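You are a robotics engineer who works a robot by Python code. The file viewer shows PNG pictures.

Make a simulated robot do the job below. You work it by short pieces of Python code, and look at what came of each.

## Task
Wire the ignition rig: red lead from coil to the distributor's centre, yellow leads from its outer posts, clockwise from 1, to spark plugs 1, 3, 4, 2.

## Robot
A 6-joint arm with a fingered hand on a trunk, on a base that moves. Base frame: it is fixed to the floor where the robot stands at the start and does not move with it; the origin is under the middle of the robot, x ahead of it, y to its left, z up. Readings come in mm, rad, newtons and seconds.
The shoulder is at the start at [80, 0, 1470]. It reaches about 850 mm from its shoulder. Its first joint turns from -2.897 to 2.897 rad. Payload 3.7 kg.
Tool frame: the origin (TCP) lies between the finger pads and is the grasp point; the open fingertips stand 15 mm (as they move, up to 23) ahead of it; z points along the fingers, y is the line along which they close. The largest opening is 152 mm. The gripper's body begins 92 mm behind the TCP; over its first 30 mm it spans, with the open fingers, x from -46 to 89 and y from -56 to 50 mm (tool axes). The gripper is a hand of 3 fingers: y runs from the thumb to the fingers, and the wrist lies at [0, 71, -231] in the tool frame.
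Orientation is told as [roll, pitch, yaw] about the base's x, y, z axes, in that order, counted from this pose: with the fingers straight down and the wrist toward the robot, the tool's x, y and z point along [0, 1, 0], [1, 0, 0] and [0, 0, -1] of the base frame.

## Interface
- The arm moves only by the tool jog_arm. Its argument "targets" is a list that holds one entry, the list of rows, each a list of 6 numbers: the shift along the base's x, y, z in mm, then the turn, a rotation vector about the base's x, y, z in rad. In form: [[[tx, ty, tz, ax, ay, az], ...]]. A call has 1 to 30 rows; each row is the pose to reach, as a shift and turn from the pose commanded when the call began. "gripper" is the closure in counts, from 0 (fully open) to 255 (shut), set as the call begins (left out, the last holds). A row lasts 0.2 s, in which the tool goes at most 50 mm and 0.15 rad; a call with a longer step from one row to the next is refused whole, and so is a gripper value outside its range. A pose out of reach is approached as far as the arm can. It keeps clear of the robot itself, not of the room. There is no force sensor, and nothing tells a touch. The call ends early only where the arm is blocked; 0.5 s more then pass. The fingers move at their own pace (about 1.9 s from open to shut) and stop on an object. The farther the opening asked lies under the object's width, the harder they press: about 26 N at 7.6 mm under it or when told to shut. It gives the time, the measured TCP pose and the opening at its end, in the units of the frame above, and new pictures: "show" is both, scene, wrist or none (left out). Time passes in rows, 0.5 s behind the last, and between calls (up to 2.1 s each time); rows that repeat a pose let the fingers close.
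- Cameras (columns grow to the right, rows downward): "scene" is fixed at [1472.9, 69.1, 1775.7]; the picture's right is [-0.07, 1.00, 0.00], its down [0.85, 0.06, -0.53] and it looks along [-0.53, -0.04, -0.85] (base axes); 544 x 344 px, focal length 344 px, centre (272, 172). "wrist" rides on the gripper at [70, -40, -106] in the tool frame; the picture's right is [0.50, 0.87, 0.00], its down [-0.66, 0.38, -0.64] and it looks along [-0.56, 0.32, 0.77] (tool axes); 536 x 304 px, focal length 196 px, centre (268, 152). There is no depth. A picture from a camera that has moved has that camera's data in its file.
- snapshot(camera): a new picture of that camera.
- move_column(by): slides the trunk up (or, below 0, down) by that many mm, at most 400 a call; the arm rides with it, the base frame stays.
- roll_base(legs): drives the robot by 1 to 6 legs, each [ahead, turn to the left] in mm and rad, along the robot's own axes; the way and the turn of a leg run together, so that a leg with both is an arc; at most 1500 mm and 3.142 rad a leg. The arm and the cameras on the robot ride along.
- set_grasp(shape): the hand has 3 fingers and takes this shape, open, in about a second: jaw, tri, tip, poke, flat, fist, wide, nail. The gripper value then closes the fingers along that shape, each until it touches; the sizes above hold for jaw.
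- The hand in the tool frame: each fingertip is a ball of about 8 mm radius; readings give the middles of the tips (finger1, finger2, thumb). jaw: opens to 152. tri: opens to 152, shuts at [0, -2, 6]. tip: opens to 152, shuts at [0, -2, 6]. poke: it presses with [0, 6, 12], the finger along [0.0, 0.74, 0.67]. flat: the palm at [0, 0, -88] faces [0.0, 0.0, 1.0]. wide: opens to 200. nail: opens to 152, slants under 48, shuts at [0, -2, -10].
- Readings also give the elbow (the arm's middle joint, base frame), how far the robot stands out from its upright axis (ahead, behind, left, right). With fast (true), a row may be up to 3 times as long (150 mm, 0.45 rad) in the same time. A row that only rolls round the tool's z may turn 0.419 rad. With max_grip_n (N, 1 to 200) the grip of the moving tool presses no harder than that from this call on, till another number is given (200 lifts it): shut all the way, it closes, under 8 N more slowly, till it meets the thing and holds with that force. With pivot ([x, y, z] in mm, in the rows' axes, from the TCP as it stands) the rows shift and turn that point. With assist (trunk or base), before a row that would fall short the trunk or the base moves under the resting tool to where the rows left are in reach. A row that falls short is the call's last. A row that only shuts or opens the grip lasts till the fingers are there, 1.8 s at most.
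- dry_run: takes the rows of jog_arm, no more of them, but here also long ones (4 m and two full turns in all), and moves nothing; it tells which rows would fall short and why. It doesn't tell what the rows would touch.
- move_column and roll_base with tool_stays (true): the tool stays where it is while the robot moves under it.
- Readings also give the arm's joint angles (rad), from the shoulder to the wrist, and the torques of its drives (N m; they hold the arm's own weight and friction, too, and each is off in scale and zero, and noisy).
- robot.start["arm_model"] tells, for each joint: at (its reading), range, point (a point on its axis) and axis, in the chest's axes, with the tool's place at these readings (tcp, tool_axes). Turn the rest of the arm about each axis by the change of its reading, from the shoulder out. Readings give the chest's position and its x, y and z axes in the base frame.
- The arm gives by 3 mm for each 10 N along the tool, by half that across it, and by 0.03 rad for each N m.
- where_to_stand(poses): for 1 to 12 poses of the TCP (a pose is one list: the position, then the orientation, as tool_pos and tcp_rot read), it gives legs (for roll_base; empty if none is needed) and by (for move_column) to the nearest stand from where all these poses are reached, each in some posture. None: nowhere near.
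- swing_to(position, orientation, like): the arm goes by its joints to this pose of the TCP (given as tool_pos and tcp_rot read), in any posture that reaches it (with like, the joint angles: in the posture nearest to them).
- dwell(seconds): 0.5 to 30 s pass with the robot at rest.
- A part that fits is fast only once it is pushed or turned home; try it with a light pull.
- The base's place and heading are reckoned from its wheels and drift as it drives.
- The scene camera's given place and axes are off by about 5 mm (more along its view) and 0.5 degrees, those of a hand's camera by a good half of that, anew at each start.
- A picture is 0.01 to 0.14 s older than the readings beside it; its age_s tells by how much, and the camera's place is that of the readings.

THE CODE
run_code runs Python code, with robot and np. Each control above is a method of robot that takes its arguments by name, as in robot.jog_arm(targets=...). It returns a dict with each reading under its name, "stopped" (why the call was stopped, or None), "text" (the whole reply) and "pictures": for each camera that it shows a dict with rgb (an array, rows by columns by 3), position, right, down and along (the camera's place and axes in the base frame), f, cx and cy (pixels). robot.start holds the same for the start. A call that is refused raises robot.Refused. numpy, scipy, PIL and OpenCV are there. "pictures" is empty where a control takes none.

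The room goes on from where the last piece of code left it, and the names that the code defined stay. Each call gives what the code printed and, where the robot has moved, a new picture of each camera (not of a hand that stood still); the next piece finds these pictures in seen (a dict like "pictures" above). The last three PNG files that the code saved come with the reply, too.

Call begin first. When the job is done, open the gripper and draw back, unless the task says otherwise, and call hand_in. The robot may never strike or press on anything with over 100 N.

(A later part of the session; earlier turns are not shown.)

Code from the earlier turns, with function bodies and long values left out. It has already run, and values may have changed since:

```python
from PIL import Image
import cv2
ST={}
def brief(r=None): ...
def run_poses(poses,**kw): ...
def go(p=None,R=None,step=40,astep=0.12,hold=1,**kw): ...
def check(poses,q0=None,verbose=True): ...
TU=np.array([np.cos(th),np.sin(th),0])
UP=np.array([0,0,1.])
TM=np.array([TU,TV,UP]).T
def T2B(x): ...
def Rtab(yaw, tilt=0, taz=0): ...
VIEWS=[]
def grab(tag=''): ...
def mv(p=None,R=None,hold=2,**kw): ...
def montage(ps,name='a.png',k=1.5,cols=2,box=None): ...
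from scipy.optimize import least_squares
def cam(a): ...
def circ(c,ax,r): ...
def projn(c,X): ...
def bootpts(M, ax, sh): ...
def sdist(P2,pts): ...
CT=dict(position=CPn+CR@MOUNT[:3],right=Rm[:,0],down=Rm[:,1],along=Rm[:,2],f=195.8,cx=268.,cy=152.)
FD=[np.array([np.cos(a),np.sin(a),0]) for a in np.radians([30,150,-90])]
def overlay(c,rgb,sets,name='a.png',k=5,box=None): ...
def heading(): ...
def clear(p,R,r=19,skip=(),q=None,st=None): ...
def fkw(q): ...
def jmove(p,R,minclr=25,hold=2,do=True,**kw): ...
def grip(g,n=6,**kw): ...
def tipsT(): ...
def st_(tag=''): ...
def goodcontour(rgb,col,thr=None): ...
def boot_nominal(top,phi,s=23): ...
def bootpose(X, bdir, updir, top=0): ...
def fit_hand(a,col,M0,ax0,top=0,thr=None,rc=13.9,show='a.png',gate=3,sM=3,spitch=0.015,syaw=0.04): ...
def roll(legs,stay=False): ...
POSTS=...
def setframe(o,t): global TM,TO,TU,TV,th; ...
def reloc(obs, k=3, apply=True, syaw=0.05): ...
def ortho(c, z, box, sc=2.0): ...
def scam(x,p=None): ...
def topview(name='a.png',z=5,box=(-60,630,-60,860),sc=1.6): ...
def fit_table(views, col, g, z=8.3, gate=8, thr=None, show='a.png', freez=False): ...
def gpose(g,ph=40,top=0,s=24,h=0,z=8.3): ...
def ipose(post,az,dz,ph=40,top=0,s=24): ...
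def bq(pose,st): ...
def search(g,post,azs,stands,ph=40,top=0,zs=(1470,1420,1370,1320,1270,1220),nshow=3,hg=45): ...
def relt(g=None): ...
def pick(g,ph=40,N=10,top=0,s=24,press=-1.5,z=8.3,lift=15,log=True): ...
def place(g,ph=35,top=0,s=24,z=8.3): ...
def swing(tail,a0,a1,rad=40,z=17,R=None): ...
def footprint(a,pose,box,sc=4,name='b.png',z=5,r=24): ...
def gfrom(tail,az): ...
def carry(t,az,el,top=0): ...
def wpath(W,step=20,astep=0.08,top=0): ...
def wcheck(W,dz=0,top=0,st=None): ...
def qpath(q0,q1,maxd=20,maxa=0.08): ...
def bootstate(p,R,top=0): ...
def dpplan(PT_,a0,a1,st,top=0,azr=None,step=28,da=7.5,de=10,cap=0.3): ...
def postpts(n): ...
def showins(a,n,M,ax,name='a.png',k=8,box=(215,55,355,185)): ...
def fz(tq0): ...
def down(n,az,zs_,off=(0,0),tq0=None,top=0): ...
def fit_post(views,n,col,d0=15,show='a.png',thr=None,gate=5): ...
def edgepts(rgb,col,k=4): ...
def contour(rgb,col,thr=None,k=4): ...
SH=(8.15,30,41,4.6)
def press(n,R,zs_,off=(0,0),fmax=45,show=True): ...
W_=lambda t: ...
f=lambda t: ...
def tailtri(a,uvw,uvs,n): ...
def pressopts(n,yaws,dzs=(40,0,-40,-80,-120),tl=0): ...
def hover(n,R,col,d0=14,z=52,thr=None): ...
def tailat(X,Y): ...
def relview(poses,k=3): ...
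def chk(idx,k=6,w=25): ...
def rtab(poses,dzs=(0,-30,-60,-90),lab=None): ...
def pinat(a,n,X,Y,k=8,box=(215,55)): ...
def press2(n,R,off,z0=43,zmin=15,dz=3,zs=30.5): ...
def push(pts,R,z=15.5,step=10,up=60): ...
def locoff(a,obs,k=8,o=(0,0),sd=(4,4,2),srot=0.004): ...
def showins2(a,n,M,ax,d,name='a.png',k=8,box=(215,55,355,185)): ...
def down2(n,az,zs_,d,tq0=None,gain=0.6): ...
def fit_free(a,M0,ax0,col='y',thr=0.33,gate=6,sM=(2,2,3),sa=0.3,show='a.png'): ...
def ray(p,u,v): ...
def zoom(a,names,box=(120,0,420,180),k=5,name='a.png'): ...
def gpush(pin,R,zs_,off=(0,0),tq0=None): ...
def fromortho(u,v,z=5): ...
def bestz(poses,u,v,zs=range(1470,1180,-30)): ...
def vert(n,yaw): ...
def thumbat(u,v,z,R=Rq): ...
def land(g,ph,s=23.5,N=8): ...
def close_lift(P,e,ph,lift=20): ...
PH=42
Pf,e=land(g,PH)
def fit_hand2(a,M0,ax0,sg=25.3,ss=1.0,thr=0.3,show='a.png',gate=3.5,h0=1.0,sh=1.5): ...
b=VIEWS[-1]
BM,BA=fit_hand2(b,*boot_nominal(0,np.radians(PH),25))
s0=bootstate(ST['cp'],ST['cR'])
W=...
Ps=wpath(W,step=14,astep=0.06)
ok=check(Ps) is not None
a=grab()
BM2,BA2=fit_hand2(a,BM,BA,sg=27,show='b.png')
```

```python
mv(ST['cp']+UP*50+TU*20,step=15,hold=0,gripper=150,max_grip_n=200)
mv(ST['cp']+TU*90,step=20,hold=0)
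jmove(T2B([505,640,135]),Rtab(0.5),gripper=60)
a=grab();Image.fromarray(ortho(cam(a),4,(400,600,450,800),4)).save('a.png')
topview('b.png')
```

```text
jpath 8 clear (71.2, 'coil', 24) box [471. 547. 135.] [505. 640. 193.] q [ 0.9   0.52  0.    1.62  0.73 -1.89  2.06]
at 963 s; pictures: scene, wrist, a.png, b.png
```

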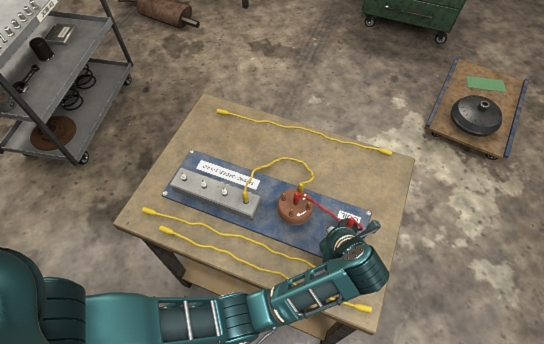

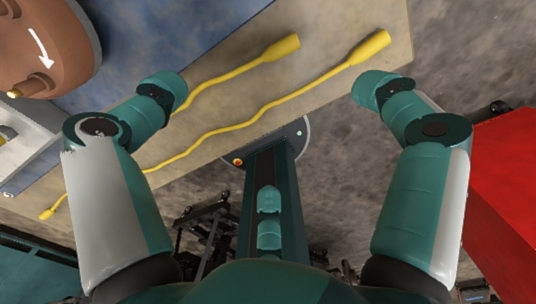

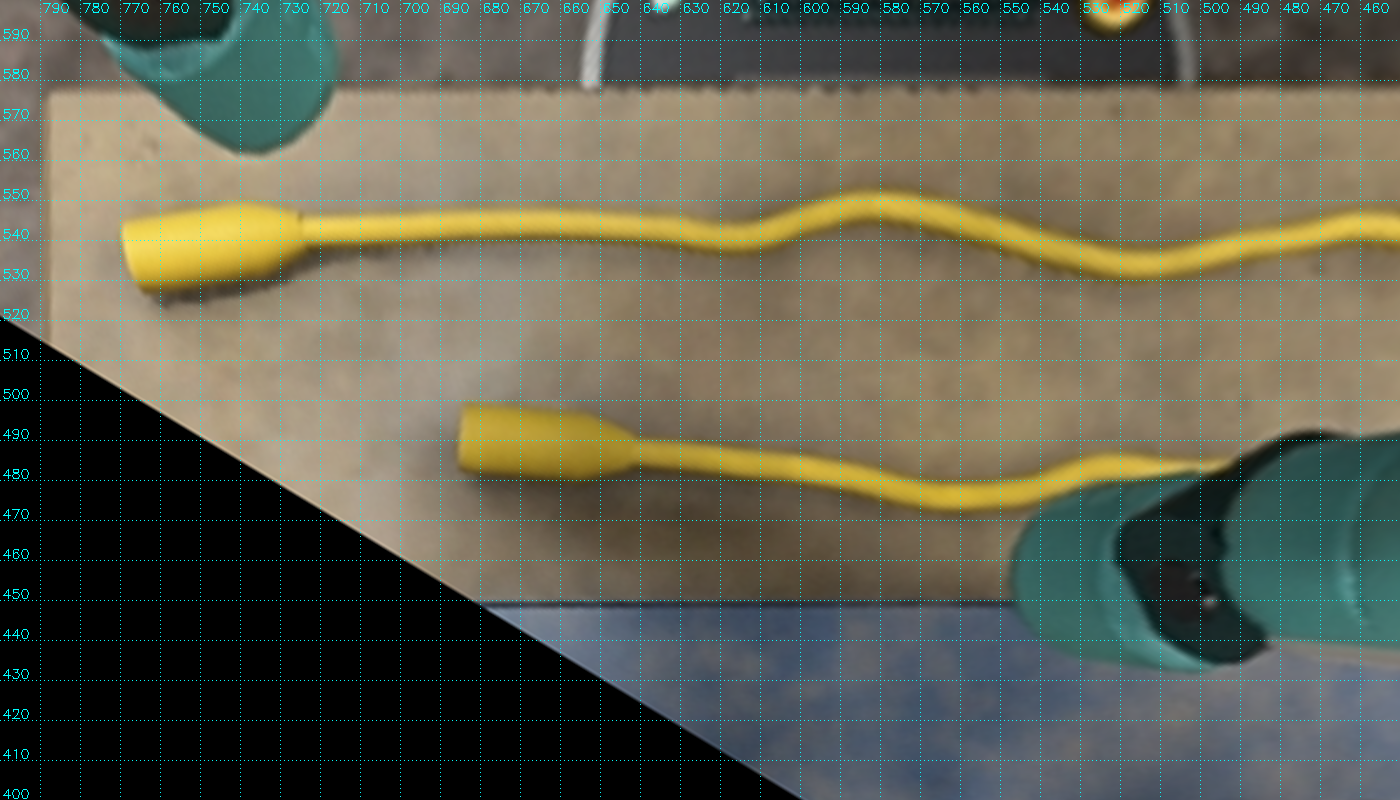

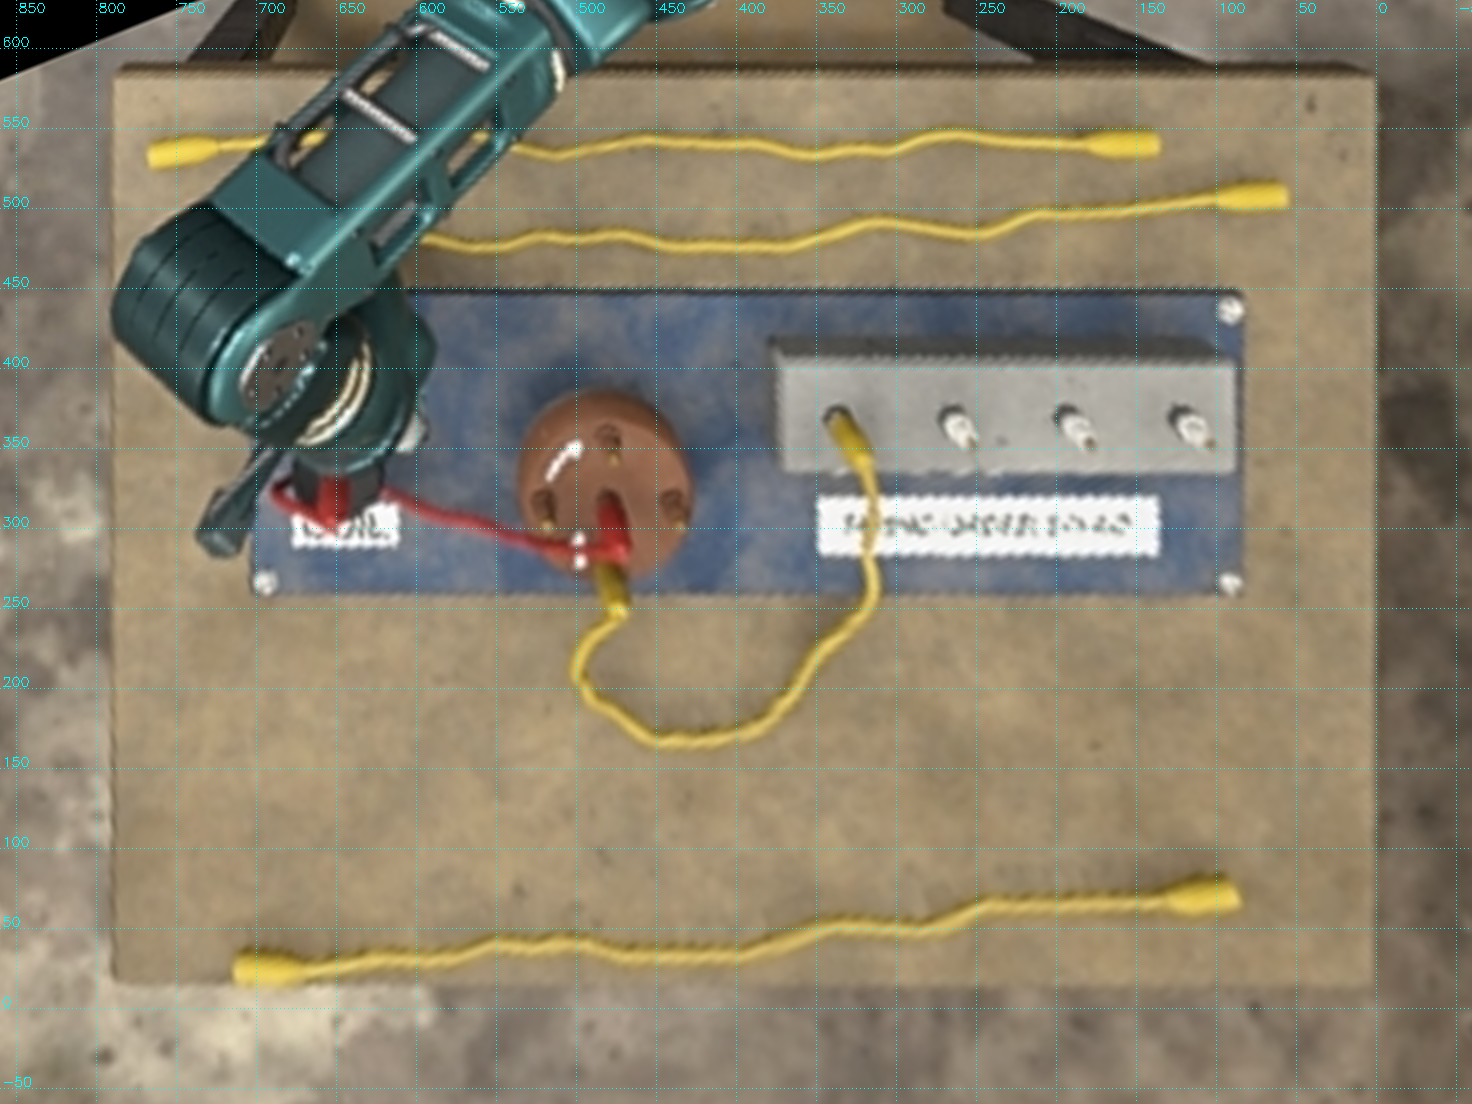

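```python
g=np.array([491,684,85.]);PH=38
jmove(*gpose(g,PH,h=75),gripper=165)
mv(*gpose(g,PH,h=24),gripper=165,hold=3,step=12)
a=grab();g=fit_table([a],'y',g,thr=0.3,gate=8)
gg=np.array([g[0]+1.5,g[1],91.])
footprint(a,gpose(gg,PH),(420,600,500,790))
print(clear(*gpose(gg,PH),22,skip=('table',)))
```

```text
jpath 9 clear (19.7, 'coil', 26) box [489. 641.  78.] [499. 660. 119.] q [ 0.5   0.16  0.    1.77 -0.16 -1.18  1.92]
Traceback (most recent call last):
  File "code183", line 2, in <module>
    jmove(*gpose(g,PH,h=75),gripper=165)
    ~~~~~^^^^^^^^^^^^^^^^^^^^^^^^^^^^^^^
  File "code23", line 50, in jmove
    if cl[0]<minclr: raise Exception('too close')
                     ^^^^^^^^^^^^^^^^^^^^^^^^^^^^
Exception: too close
at 963 s; pictures: none, as the robot has not moved
```

```python
grip(165,4)
jmove(*gpose(g,PH,h=75),gripper=165)
mv(*gpose(g,PH,h=24),gripper=165,hold=3,step=12)
a=grab();g=fit_table([a],'y',g,thr=0.3,gate=8)
gg=np.array([g[0]+1.5,g[1],91.])
footprint(a,gpose(gg,PH),(420,600,500,790))
print(clear(*gpose(gg,PH),22,skip=('table',)),clear(*gpose(gg,PH),22,skip=('table','plate')))
```

```text
jpath 9 clear (30.4, 'coil', 31) box [489. 641.  78.] [499. 660. 119.] q [ 0.5   0.16  0.    1.77 -0.16 -1.18  1.92]
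boot at [487.5  683.58] z 8.3 az 84.7 n [100] rms 0.25
(-2.3, 'plate', 26) (24.6, 'coil', 38)
at 970 s; pictures: scene, wrist, a.png, b.png
```

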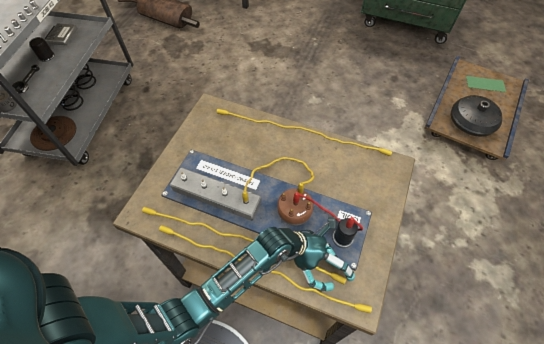

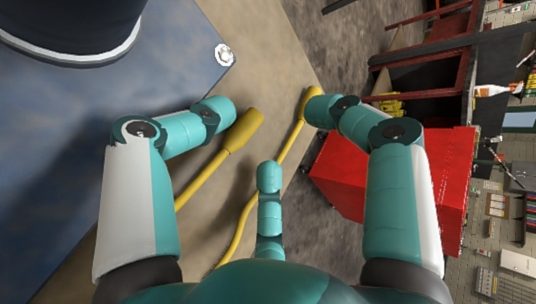

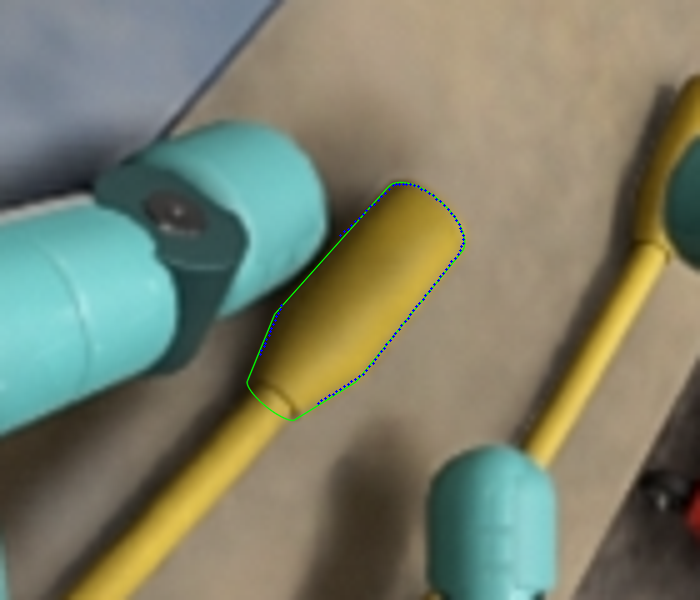

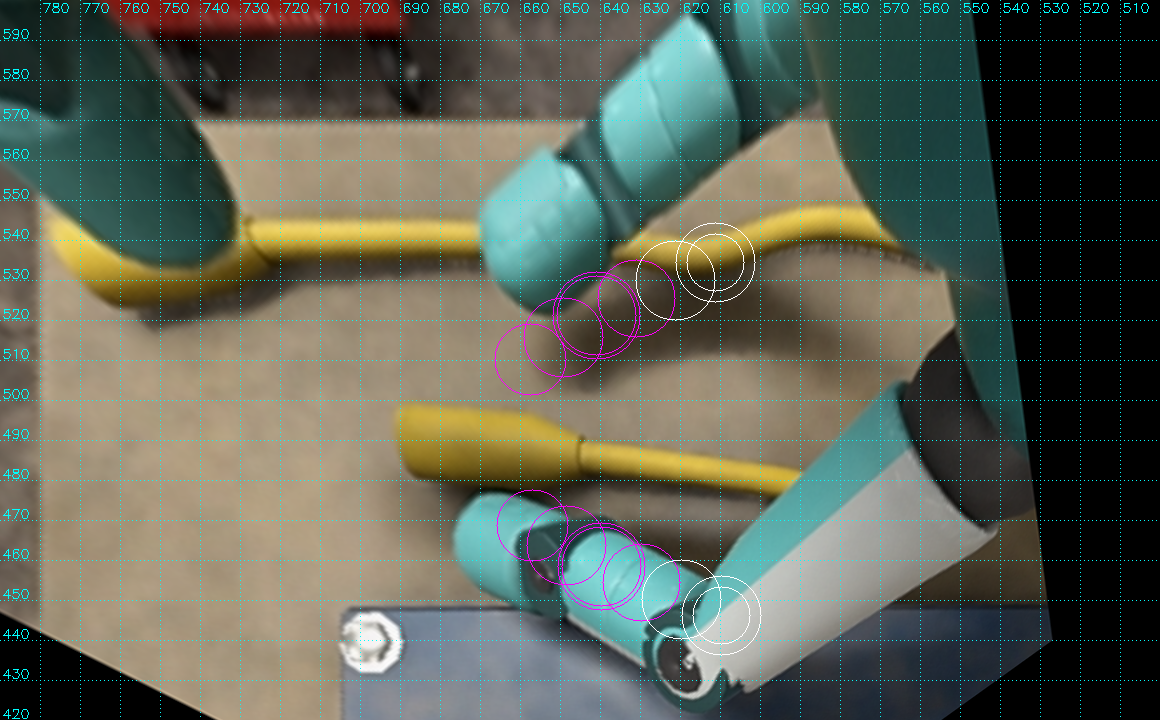

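```python
def radii(): return np.hypot(*np.array(ST['r']['fingertips'])[:,:2].T).round(1)
P0=lambda h,du=0:gpose(gg+[du,0,0],PH,0,23,h)
mv(*P0(14),gripper=198,hold=3,step=10,max_grip_n=200)
mv(*P0(4),hold=1,step=5);st_('4')
mv(*P0(2,3),hold=1,step=2)
mv(*P0(0,3),gripper=208,hold=2);st_('208')
mv(*P0(-2,3),hold=1);st_('-2')
L=[]
for gc in (214,220):
    grip(gc,3);print(gc,radii(),tipsT()[:,2].round(1),ST['r']['opening'] if 'opening' in ST['r'] else '');L.append(grab())
montage(L,'a.png',2,7,(215,75,325,185));brief()
```

```text
4 cmd-meas [-1.77 -0.43  0.19] gap 34.9 tipsT [[490.7, 682.2, 38.8], [513.9, 659.0, 8.1], [470.2, 657.3, 8.7]] tool [[22.6, 13.0, 6.2], [-22.4, 13.3, 6.4], [-0.5, -24.6, 5.6]] tq [-0.06, 6.54, -0.36, 3.94, -0.16, 0.61, -0.1]
208 cmd-meas [-1.96 -1.06 -0.01] gap 26.0 tipsT [[495.3, 677.6, 30.4], [509.8, 660.5, 8.2], [478.5, 659.3, 7.6]] tool [[16.0, 10.7, 4.9], [-15.5, 8.9, 4.9], [-0.5, -18.6, 4.9]] tq [0.27, 6.27, -0.22, 3.38, -0.06, 0.52, -0.1]
-2 cmd-meas [-1.38 -1.15 -1.81] gap 24.0 tipsT [[494.0, 678.2, 30.0], [510.9, 660.3, 7.4], [477.9, 659.9, 8.4]] tool [[16.5, 10.1, 5.5], [-16.9, 10.0, 4.9], [0.3, -18.1, 4.7]] tq [-0.16, 5.04, -0.32, 2.98, 0.1, 0.16, 0.11]
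214 [19.3 19.4 19.8] [30.7  7.5  7.7] 
220 [12.  17.  17.2] [24.5  5.7  6.9] 
pos [1204.1, 248.2, 838.8] rot [0.838, -0.401, -0.018] gap 21.7 q [0.553, 0.093, 0.0, 1.564, -0.044, -0.894, 1.775] stop None
at 978 s; pictures: scene, wrist, a.png
```

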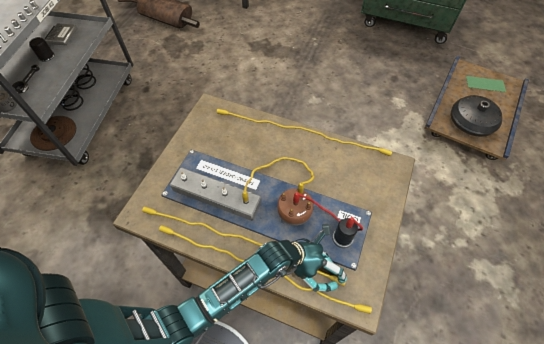

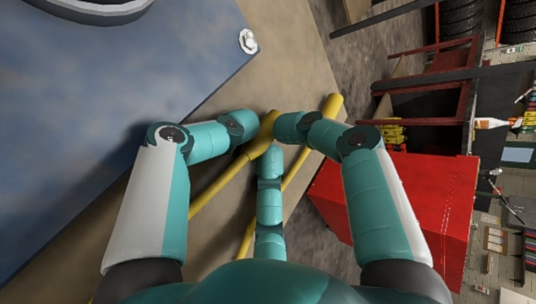

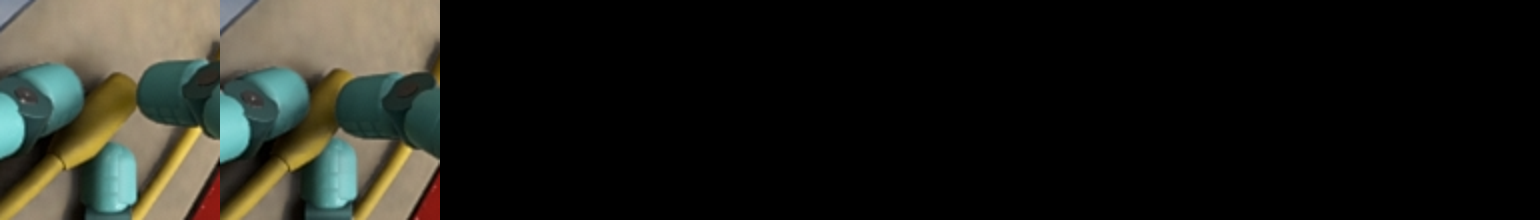

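```python
mv(*P0(20,5),step=6,hold=2);print(radii());L=[grab()]
BM,BA=fit_hand2(L[-1],*boot_nominal(0,np.radians(PH),24),sg=24,show='b.png',h0=0)
for k in range(2):
    go(hold=20);print(radii());L.append(grab());fit_hand2(L[-1],BM,BA,sg=24,show=None,h0=0)
s0=bootstate(ST['cp'],ST['cR']);print(s0)
W=np.array([[*s0[:3],s0[4],s0[3]],[500,683,30,80,20],[505,683,30,72,45]]);wcheck(W)
run_poses(wpath(W,step=14,astep=0.06));go(hold=3);print(radii());L.append(grab());fit_hand2(L[-1],BM,BA,sg=24,show=None,h0=0)
montage(L,'a.png',4,4,(215,75,325,185))
```

```text
[13.5 17.  18.5]
in hand M [ 7.72  3.9  24.01] slant 43.4 chg(lat,up,ax) [-0.48  2.02 -0.43] yaw,pitch [-0.79 -5.37] bias -0.91 dist [17.79 15.03 14.98] s [11.69 25.1  26.47] h [17.77 -1.06 -0.08] n 51
[17.8 17.7 18.8]
in hand M [ 7.46  4.08 23.66] slant 46.1 chg(lat,up,ax) [0.28 0.14 0.34] yaw,pitch [-0.43 -2.7 ] bias -0.74 dist [20.2  16.18 15.73] s [ 6.51 23.83 25.84] h [20.17  0.06  1.39] n 63
[17.8 17.7 18.8]
in hand M [ 7.56  4.11 23.6 ] slant 46.4 chg(lat,up,ax) [0.26 0.25 0.32] yaw,pitch [-0.49 -3.08] bias -0.75 dist [20.14 16.23 15.69] s [ 6.4  23.84 25.88] h [20.1   0.09  1.47] n 61
[493.49 685.01  30.32  -5.35  90.51]
[(0.87, (18.7, 'table')), (0.66, (29.2, 'table')), (0.5, (38.2, 'table'))]
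[18.5 18.2 18.8]
in hand M [ 6.93  2.73 23.92] slant 44.7 chg(lat,up,ax) [-0.62 -0.85  0.94] yaw,pitch [ 1.04 -1.33] bias 2.87 dist [20.53 16.56 15.5 ] s [ 4.84 25.11 24.85] h [20.48  1.09  1.35] n 20
at 993 s; pictures: scene, wrist, b.png, a.png
```

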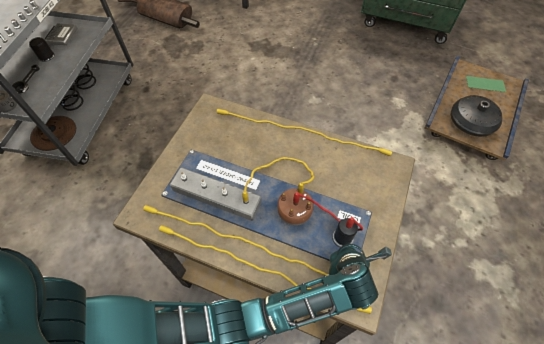

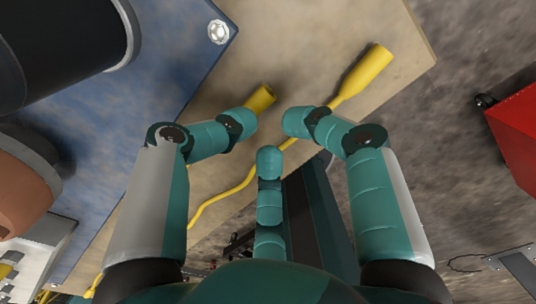

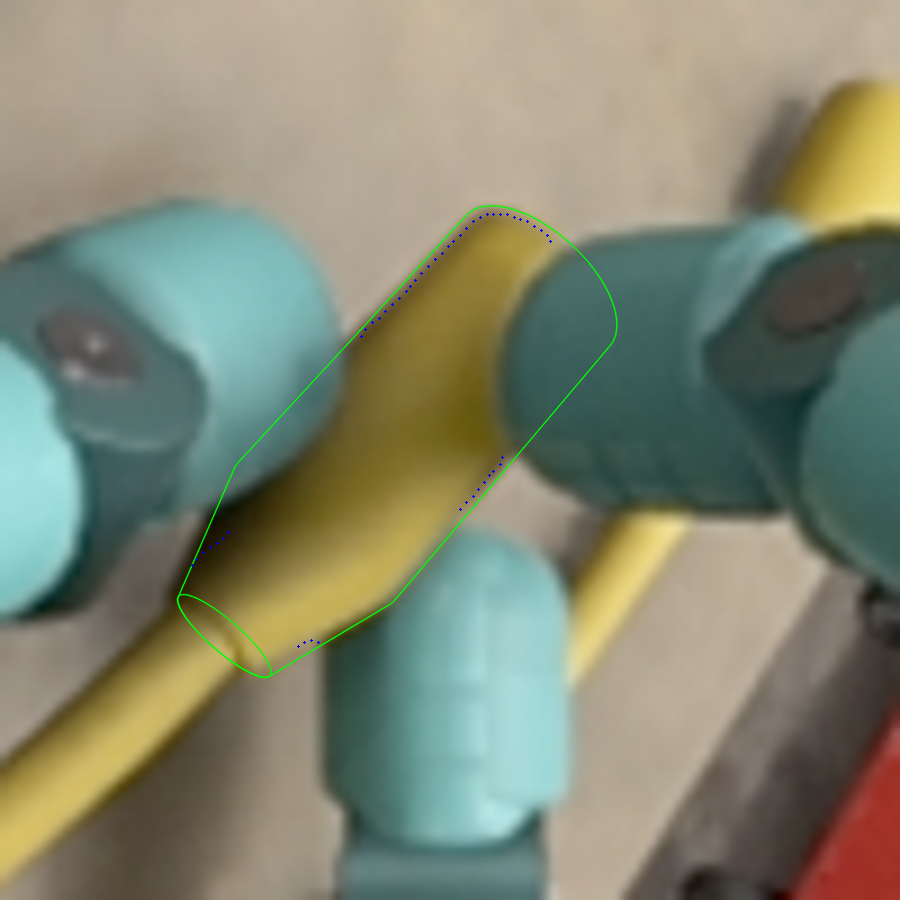

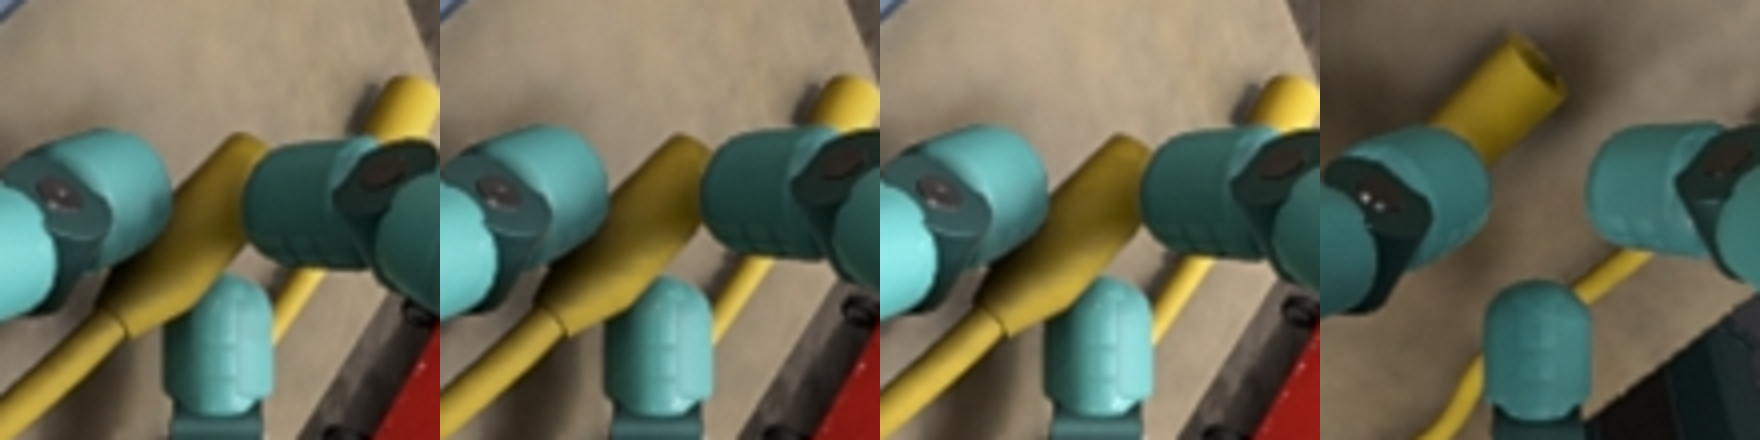

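```python
go(gripper=165,hold=3)
mv(ST['cp']+UP*15,hold=0)
jmove(*gpose(g,PH,h=60),gripper=165,minclr=20)
mv(*gpose(g,PH,h=24),gripper=165,hold=3,step=12)
a=grab();g=fit_table([a],'y',np.array([495,683,90.]),thr=0.3,gate=14)
footprint(a,gpose(g,PH),(420,600,500,790))
print(clear(*gpose(g,PH),22,skip=('table',)),clear(*gpose(g,PH),22,skip=('table','plate')))
```

```text
jpath 8 clear (16.6, 'CO', 38) box [485. 660.  47.] [500. 672.  78.] q [ 0.49  0.16  0.    1.71 -0.18 -1.13  1.95]
Traceback (most recent call last):
  File "code187", line 3, in <module>
    jmove(*gpose(g,PH,h=60),gripper=165,minclr=20)
    ~~~~~^^^^^^^^^^^^^^^^^^^^^^^^^^^^^^^^^^^^^^^^^
  File "code23", line 50, in jmove
    if cl[0]<minclr: raise Exception('too close')
                     ^^^^^^^^^^^^^^^^^^^^^^^^^^^^
Exception: too close
at 995 s; pictures: scene, wrist
```

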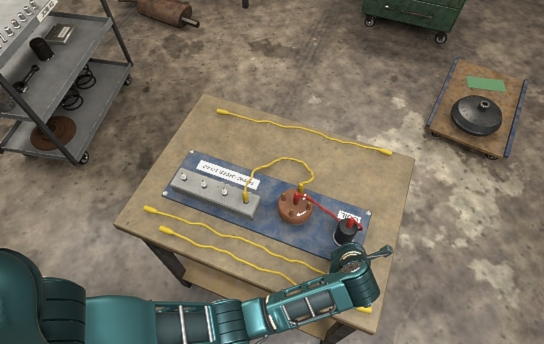

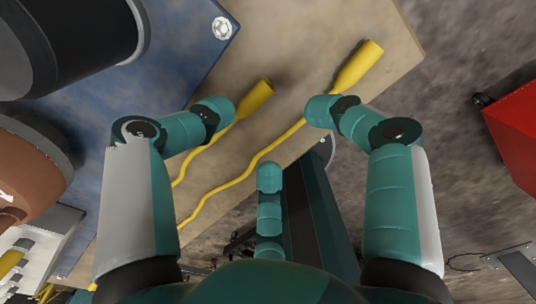

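```python
g=np.array([497,683,88.])
mv(ST['cp']+TU*15,hold=0)
jmove(*gpose(g+[15,0,0],PH,h=60),gripper=165,hold=0)
mv(*gpose(g,PH,h=24),gripper=165,hold=3,step=12)
a=grab();g=fit_table([a],'y',g,thr=0.3,gate=14)
footprint(a,gpose(g,PH),(420,600,500,790))
print(clear(*gpose(g,PH),22,skip=('table',)),clear(*gpose(g,PH),22,skip=('table','plate')))
```

```text
jpath 9 clear (24.6, 'table', 12) box [511. 659.  47.] [516. 672.  78.] q [ 0.55  0.07  0.    1.82 -0.09 -1.14  1.83]
Traceback (most recent call last):
  File "code188", line 3, in <module>
    jmove(*gpose(g+[15,0,0],PH,h=60),gripper=165,hold=0)
    ~~~~~^^^^^^^^^^^^^^^^^^^^^^^^^^^^^^^^^^^^^^^^^^^^^^^
  File "code23", line 50, in jmove
    if cl[0]<minclr: raise Exception('too close')
                     ^^^^^^^^^^^^^^^^^^^^^^^^^^^^
Exception: too close
at 996 s; pictures: scene, wrist
```

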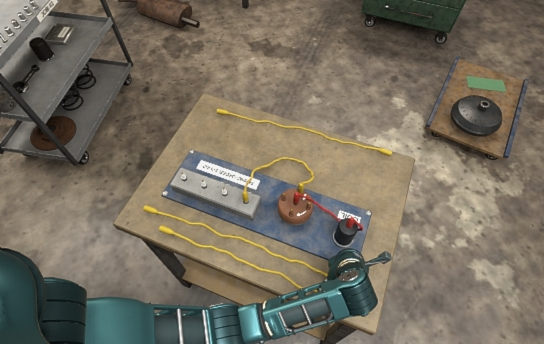

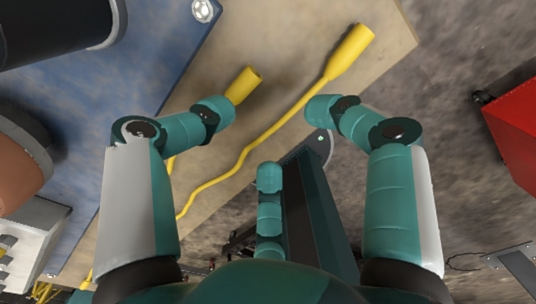

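```python
mv(ST['cp']+UP*15,hold=0)
jmove(*gpose(g+[15,0,0],PH,h=65),gripper=165,hold=0)
mv(*gpose(g,PH,h=24),gripper=165,hold=3,step=12)
a=grab();g=fit_table([a],'y',g,thr=0.3,gate=14)
footprint(a,gpose(g,PH),(420,600,500,790))
print(clear(*gpose(g,PH),22,skip=('table',)),clear(*gpose(g,PH),22,skip=('table','plate')))
```

```text
jpath 9 clear (33.8, 'table', 12) box [511. 659.  57.] [515. 672.  83.] q [ 0.55  0.08  0.    1.84 -0.09 -1.16  1.83]
boot at [492.16 684.85] z 8.3 az 86.5 n [93] rms 0.20
(-2.4, 'plate', 26) (18.3, 'coil', 38)
at 1000 s; pictures: scene, wrist, a.png, b.png
```

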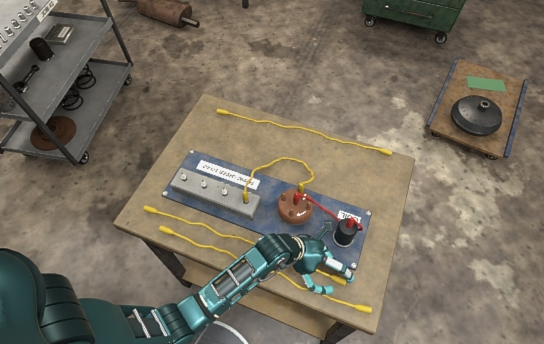

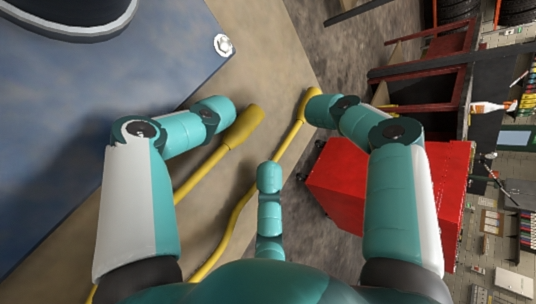

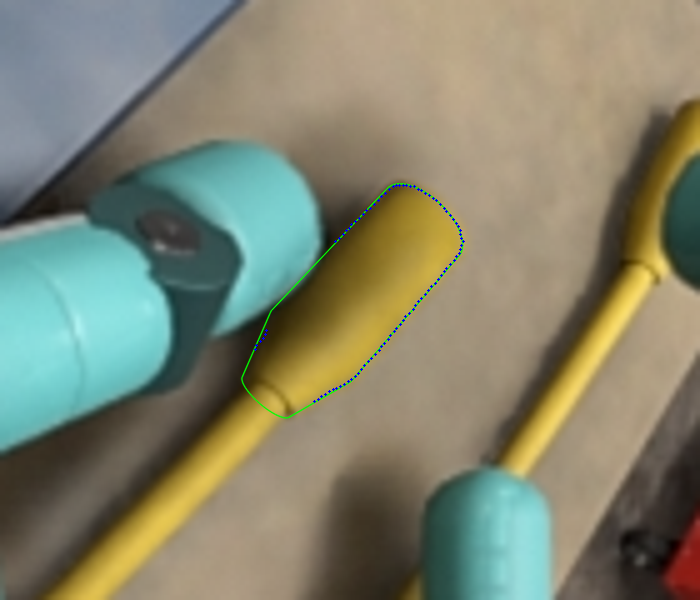

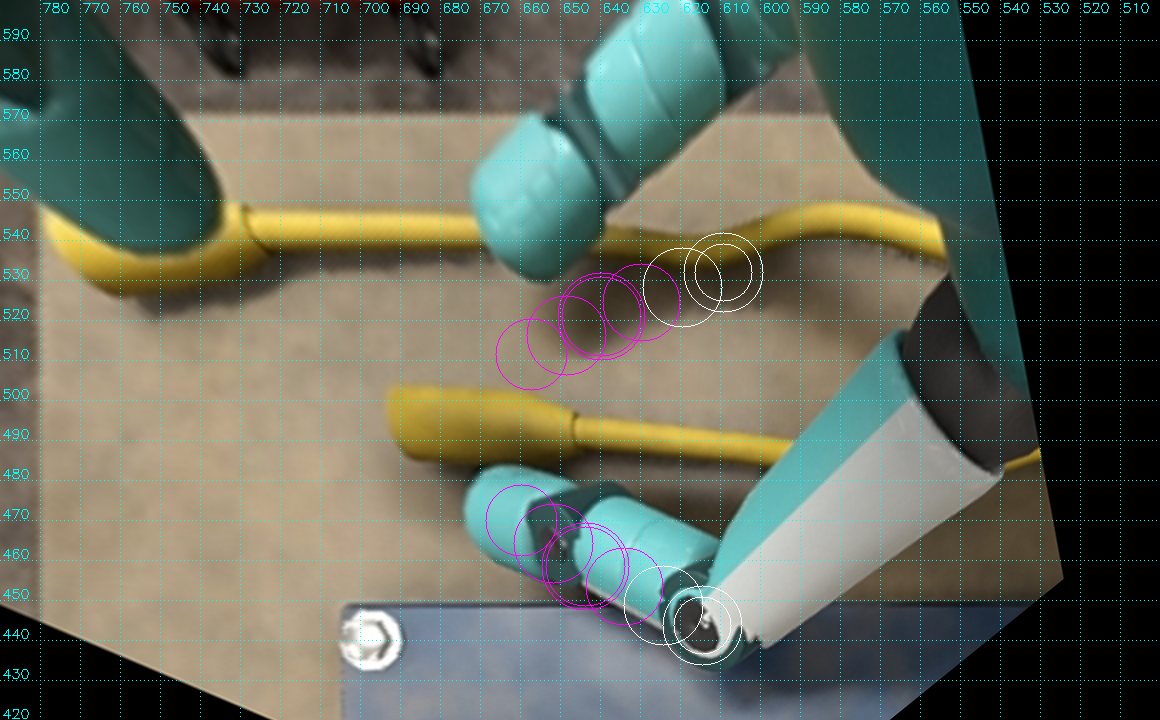

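```python
def pick3(gg,ph,s=23,N=7,lift=20,du=(0,0)):
    P=lambda h,e=np.zeros(2):gpose(gg+[*e,0],ph,0,s,h)
    mv(*P(14),gripper=198,hold=3,step=10,max_grip_n=200)
    mv(*P(4),hold=1,step=5);st_('4')
    e=((ST['cp']-ST['p'])@TM)[:2]*0.6+du
    mv(*P(0,e),gripper=208,hold=2)
    mv(*P(-2,e),hold=1);st_('-2')
    grip(220,3);print('220',radii(),tipsT()[:,2].round(1))
    mv(*P(4,e),hold=0,step=6)
    go(gripper=255,max_grip_n=N,hold=4);print('N',radii(),tipsT()[:,2].round(1))
    mv(*P(lift,e),hold=3,step=6);print('up',radii())
    a=grab();return fit_hand2(a,*boot_nominal(0,np.radians(ph+3),s+1),sg=s+1,h0=0)
gg=np.array([g[0]+1,g[1],91.])
BM,BA=pick3(gg,PH,du=(1.5,0))
L=[VIEWS[-1]]
for k in range(2):
    go(hold=15);print(radii());L.append(grab());fit_hand2(L[-1],BM,BA,sg=24,show=None,h0=0)
montage(L,'b.png',4,4,(215,75,325,185))
```

```text
4 cmd-meas [ 0.77 -1.54  0.69] gap 34.2 tipsT [[492.4, 684.7, 38.5], [515.1, 661.6, 8.0], [471.3, 659.7, 8.0]] tool [[22.7, 13.2, 6.2], [-21.7, 13.1, 6.5], [-0.3, -25.1, 5.6]] tq [-0.55, 5.97, -0.23, 3.97, -0.14, 0.55, -0.08]
-2 cmd-meas [ 0.5  -1.74 -2.41] gap 28.6 tipsT [[494.3, 681.1, 32.9], [514.1, 660.9, 6.0], [475.9, 660.6, 6.4]] tool [[19.7, 10.8, 5.7], [-19.4, 10.9, 5.9], [0.1, -22.0, 6.1]] tq [-0.57, 4.32, -0.32, 2.46, 0.63, 0.12, 0.11]
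220 [ 3.9 13.2 14.2] [24.9 12.7 12.8]
N [13.9 14.9 15.4] [31.2 14.5 14.6]
up [8.4 8.  8.1]
in hand M [ 4.9   2.71 29.14] slant 36.9 chg(lat,up,ax) [-0.11 -4.92 -2.38] yaw,pitch [0.04 4.15] bias 0.00 dist [15.54  9.44  9.41] s [16.03 24.42 23.26] h [15.53  6.34  6.03] n 0
[7.7 7.8 7.3]
in hand M [ 1.71 -0.26 30.65] slant 26.7 chg(lat,up,ax) [-0.97 -4.31  1.34] yaw,pitch [ 2.07 10.32] bias 0.29 dist [15.97  9.63  9.21] s [17.71 24.55 23.55] h [15.96  6.7   6.6 ] n 3
[7.7 7.8 7.3]
in hand M [ 2.04 -0.11 30.6 ] slant 27.9 chg(lat,up,ax) [-1.01 -3.99  1.16] yaw,pitch [2.16 9.12] bias 0.29 dist [15.98  9.74  9.31] s [17.51 24.55 23.52] h [15.97  6.86  6.73] n 3
at 1016 s; pictures: scene, wrist, a.png, b.png
```

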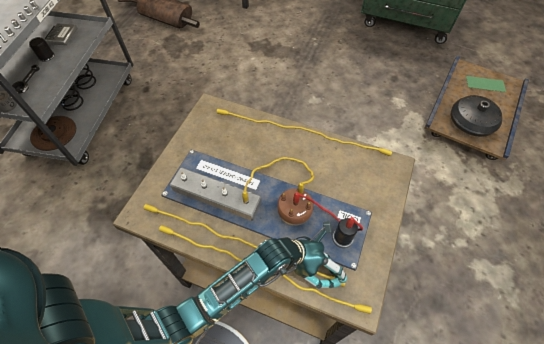

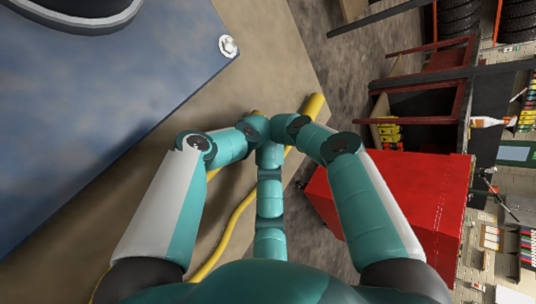

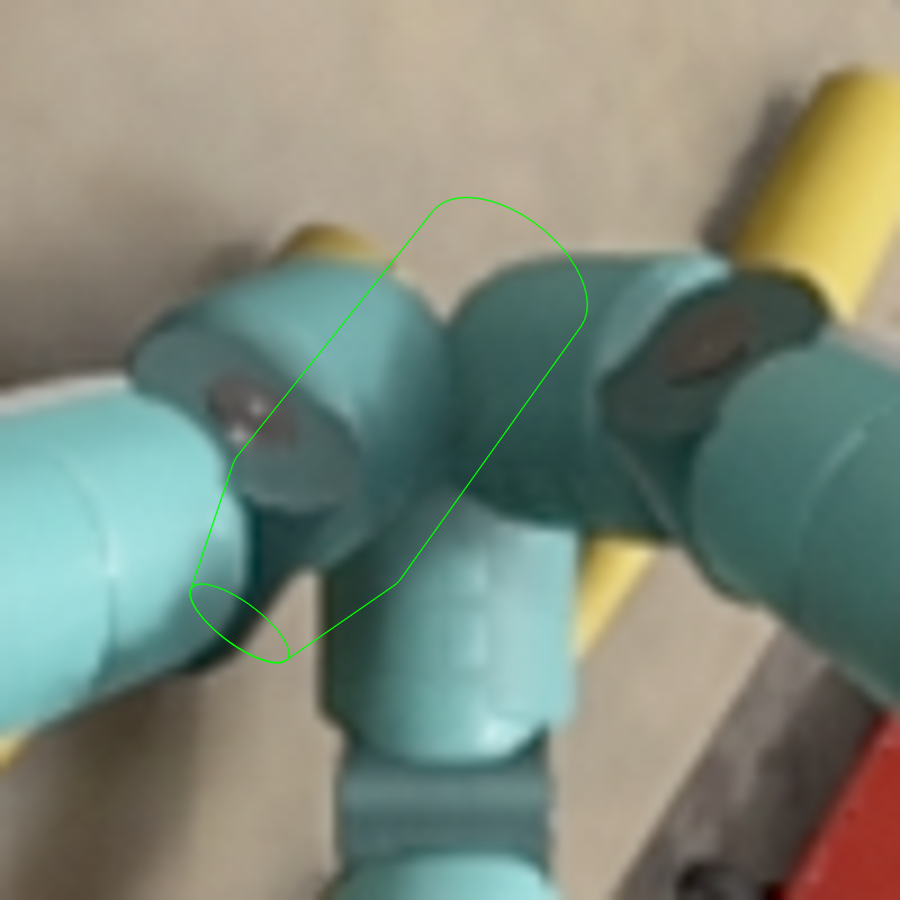

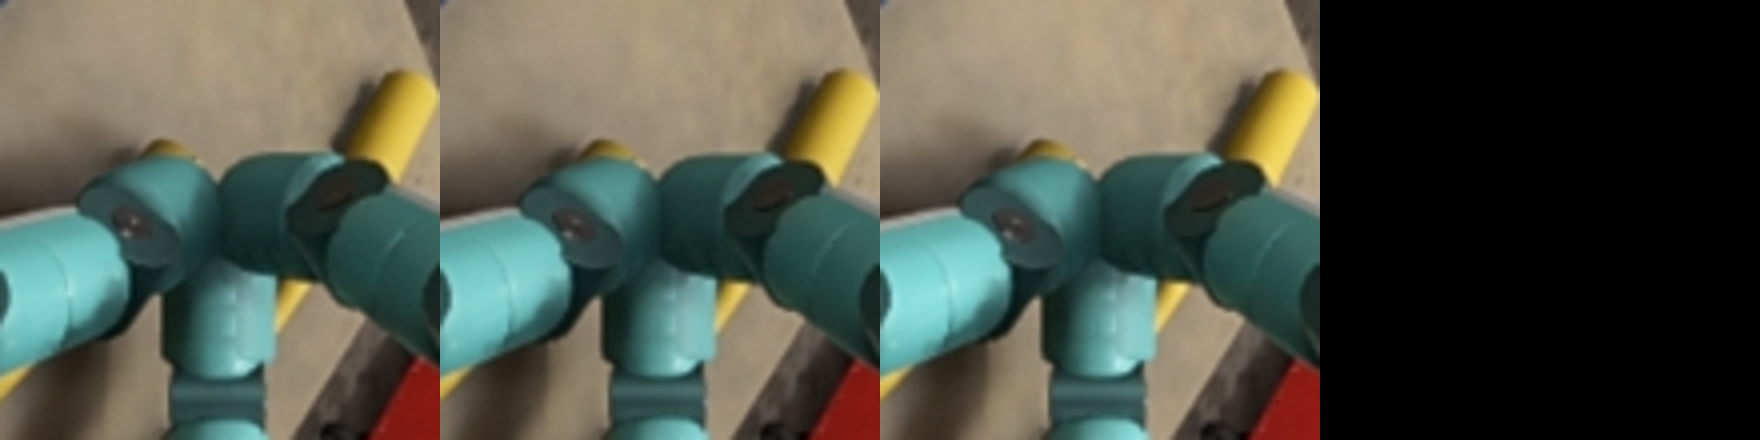

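```python
go(gripper=165,hold=4,max_grip_n=200)
mv(*gpose(gg,PH,h=24),hold=2,step=12)
a=grab();g=fit_table([a],'y',gg,thr=0.3,gate=10,show=None)
def pinch(gg,ph,s=23,N=5,du=(0,0)):
    P=lambda h,e=np.zeros(2):gpose(gg+[*e,0],ph,0,s,h)
    mv(*P(14),gripper=198,hold=3,step=10,max_grip_n=200)
    mv(*P(5),hold=1,step=5,max_grip_n=8);print('5',radii(),tipsT()[:,2].round(1))
    e=((ST['cp']-ST['p'])@TM)[:2]*0.6+du
    mv(*P(2,e),gripper=211,hold=3);print('211',radii(),tipsT()[:,2].round(1))
    mv(*P(-0.5,e),hold=1);print('0',radii(),tipsT()[:,2].round(1),((ST['p']-ST['cp'])@TM).round(1))
    if tipsT()[1:,2].mean()>8.0:
        mv(*P(-2,e),hold=1);print('-2',radii(),tipsT()[:,2].round(1))
    go(gripper=255,max_grip_n=N,hold=8);print('shut',radii(),tipsT()[:,2].round(1))
    return (lambda h:P(h,e))
gg=np.array([g[0]+0.5,g[1],91.])
Pf=pinch(gg,PH,du=(1,0))
a=grab();zoom(a,[],(215,75,325,185),7)
```

```text
boot at [494.36 684.97] z 8.3 az 89.1 n [116] rms 0.19
5 [26.  24.7 25. ] [39.2 10.   9.4]
211 [12.3 16.7 18.8] [27.3 10.8  8.5]
0 [20.2 19.8 19. ] [31.1  7.3  7.9] [-0.4 -0.1  0.7]
shut [13.5 18.  16.3] [26.6  8.   8.6]
at 1025 s; pictures: scene, wrist, a.png
```

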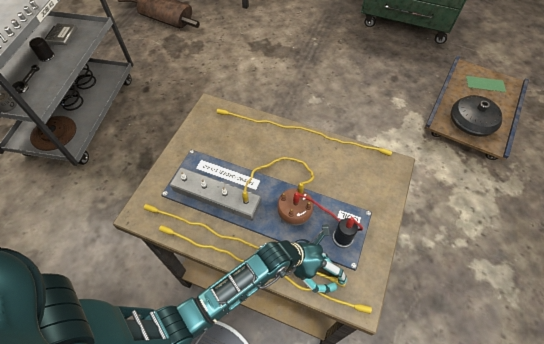

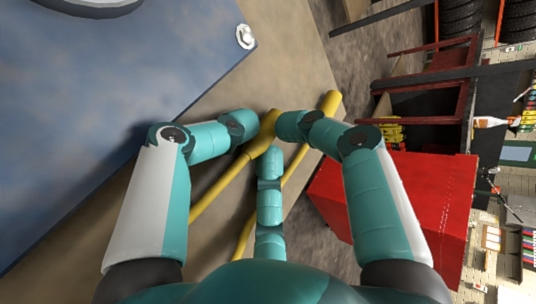

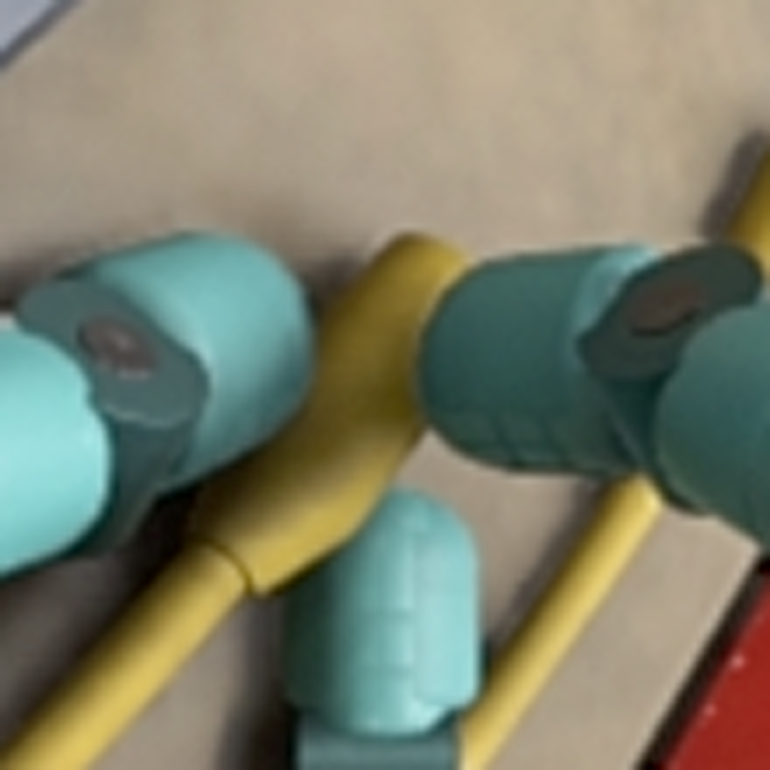

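```python
mv(*Pf(20),step=6,hold=2);print('up',radii())
go(gripper=255,max_grip_n=6.5,hold=4);print('6.5',radii());L=[grab()]
BM,BA=fit_hand2(L[-1],*boot_nominal(0,np.radians(PH+3),24),sg=24,h0=0,show='b.png')
s0=bootstate(ST['cp'],ST['cR']);print(s0)
W=np.array([[*s0[:3],s0[4],s0[3]],[512,683,28,84,20],[515,683,24,74,50]]);wcheck(W)
run_poses(wpath(W,step=14,astep=0.06));go(hold=3);print(radii());L.append(grab());fit_hand2(L[-1],BM,BA,sg=24,show=None,h0=0)
go(hold=15);print(radii());L.append(grab());fit_hand2(L[-1],BM,BA,sg=24,show=None,h0=0)
montage(L,'a.png',4,4,(215,75,325,185))
```

```text
up [13.5 17.2 17.8]
6.5 [13.5 17.2 17.8]
in hand M [ 7.62  3.5  25.23] slant 41.5 chg(lat,up,ax) [-0.78 -0.28 -1.24] yaw,pitch [ 0.92 -0.5 ] bias -0.70 dist [18.41 15.18 14.86] s [13.07 25.11 25.98] h [18.37 -0.67 -0.51] n 46
[494.78 686.33  29.34  -3.5   91.57]
[(0.89, (18.7, 'table')), (0.63, (27.6, 'table')), (0.45, (34.0, 'table'))]
[8.4 6.9 7.7]
in hand M [ 5.74  3.44 29.22] slant 38.3 chg(lat,up,ax) [ 0.97 -3.87 -1.87] yaw,pitch [0.21 3.21] bias 0.00 dist [15.6   8.63  8.64] s [17.02 24.02 23.73] h [15.56  6.64  4.86] n 0
[8.4 6.9 7.7]
in hand M [ 5.74  3.44 29.22] slant 38.3 chg(lat,up,ax) [ 0.97 -3.87 -1.87] yaw,pitch [0.21 3.21] bias 0.00 dist [15.6   8.63  8.64] s [17.02 24.02 23.73] h [15.56  6.64  4.86] n 0
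at 1036 s; pictures: scene, wrist, b.png, a.png
```

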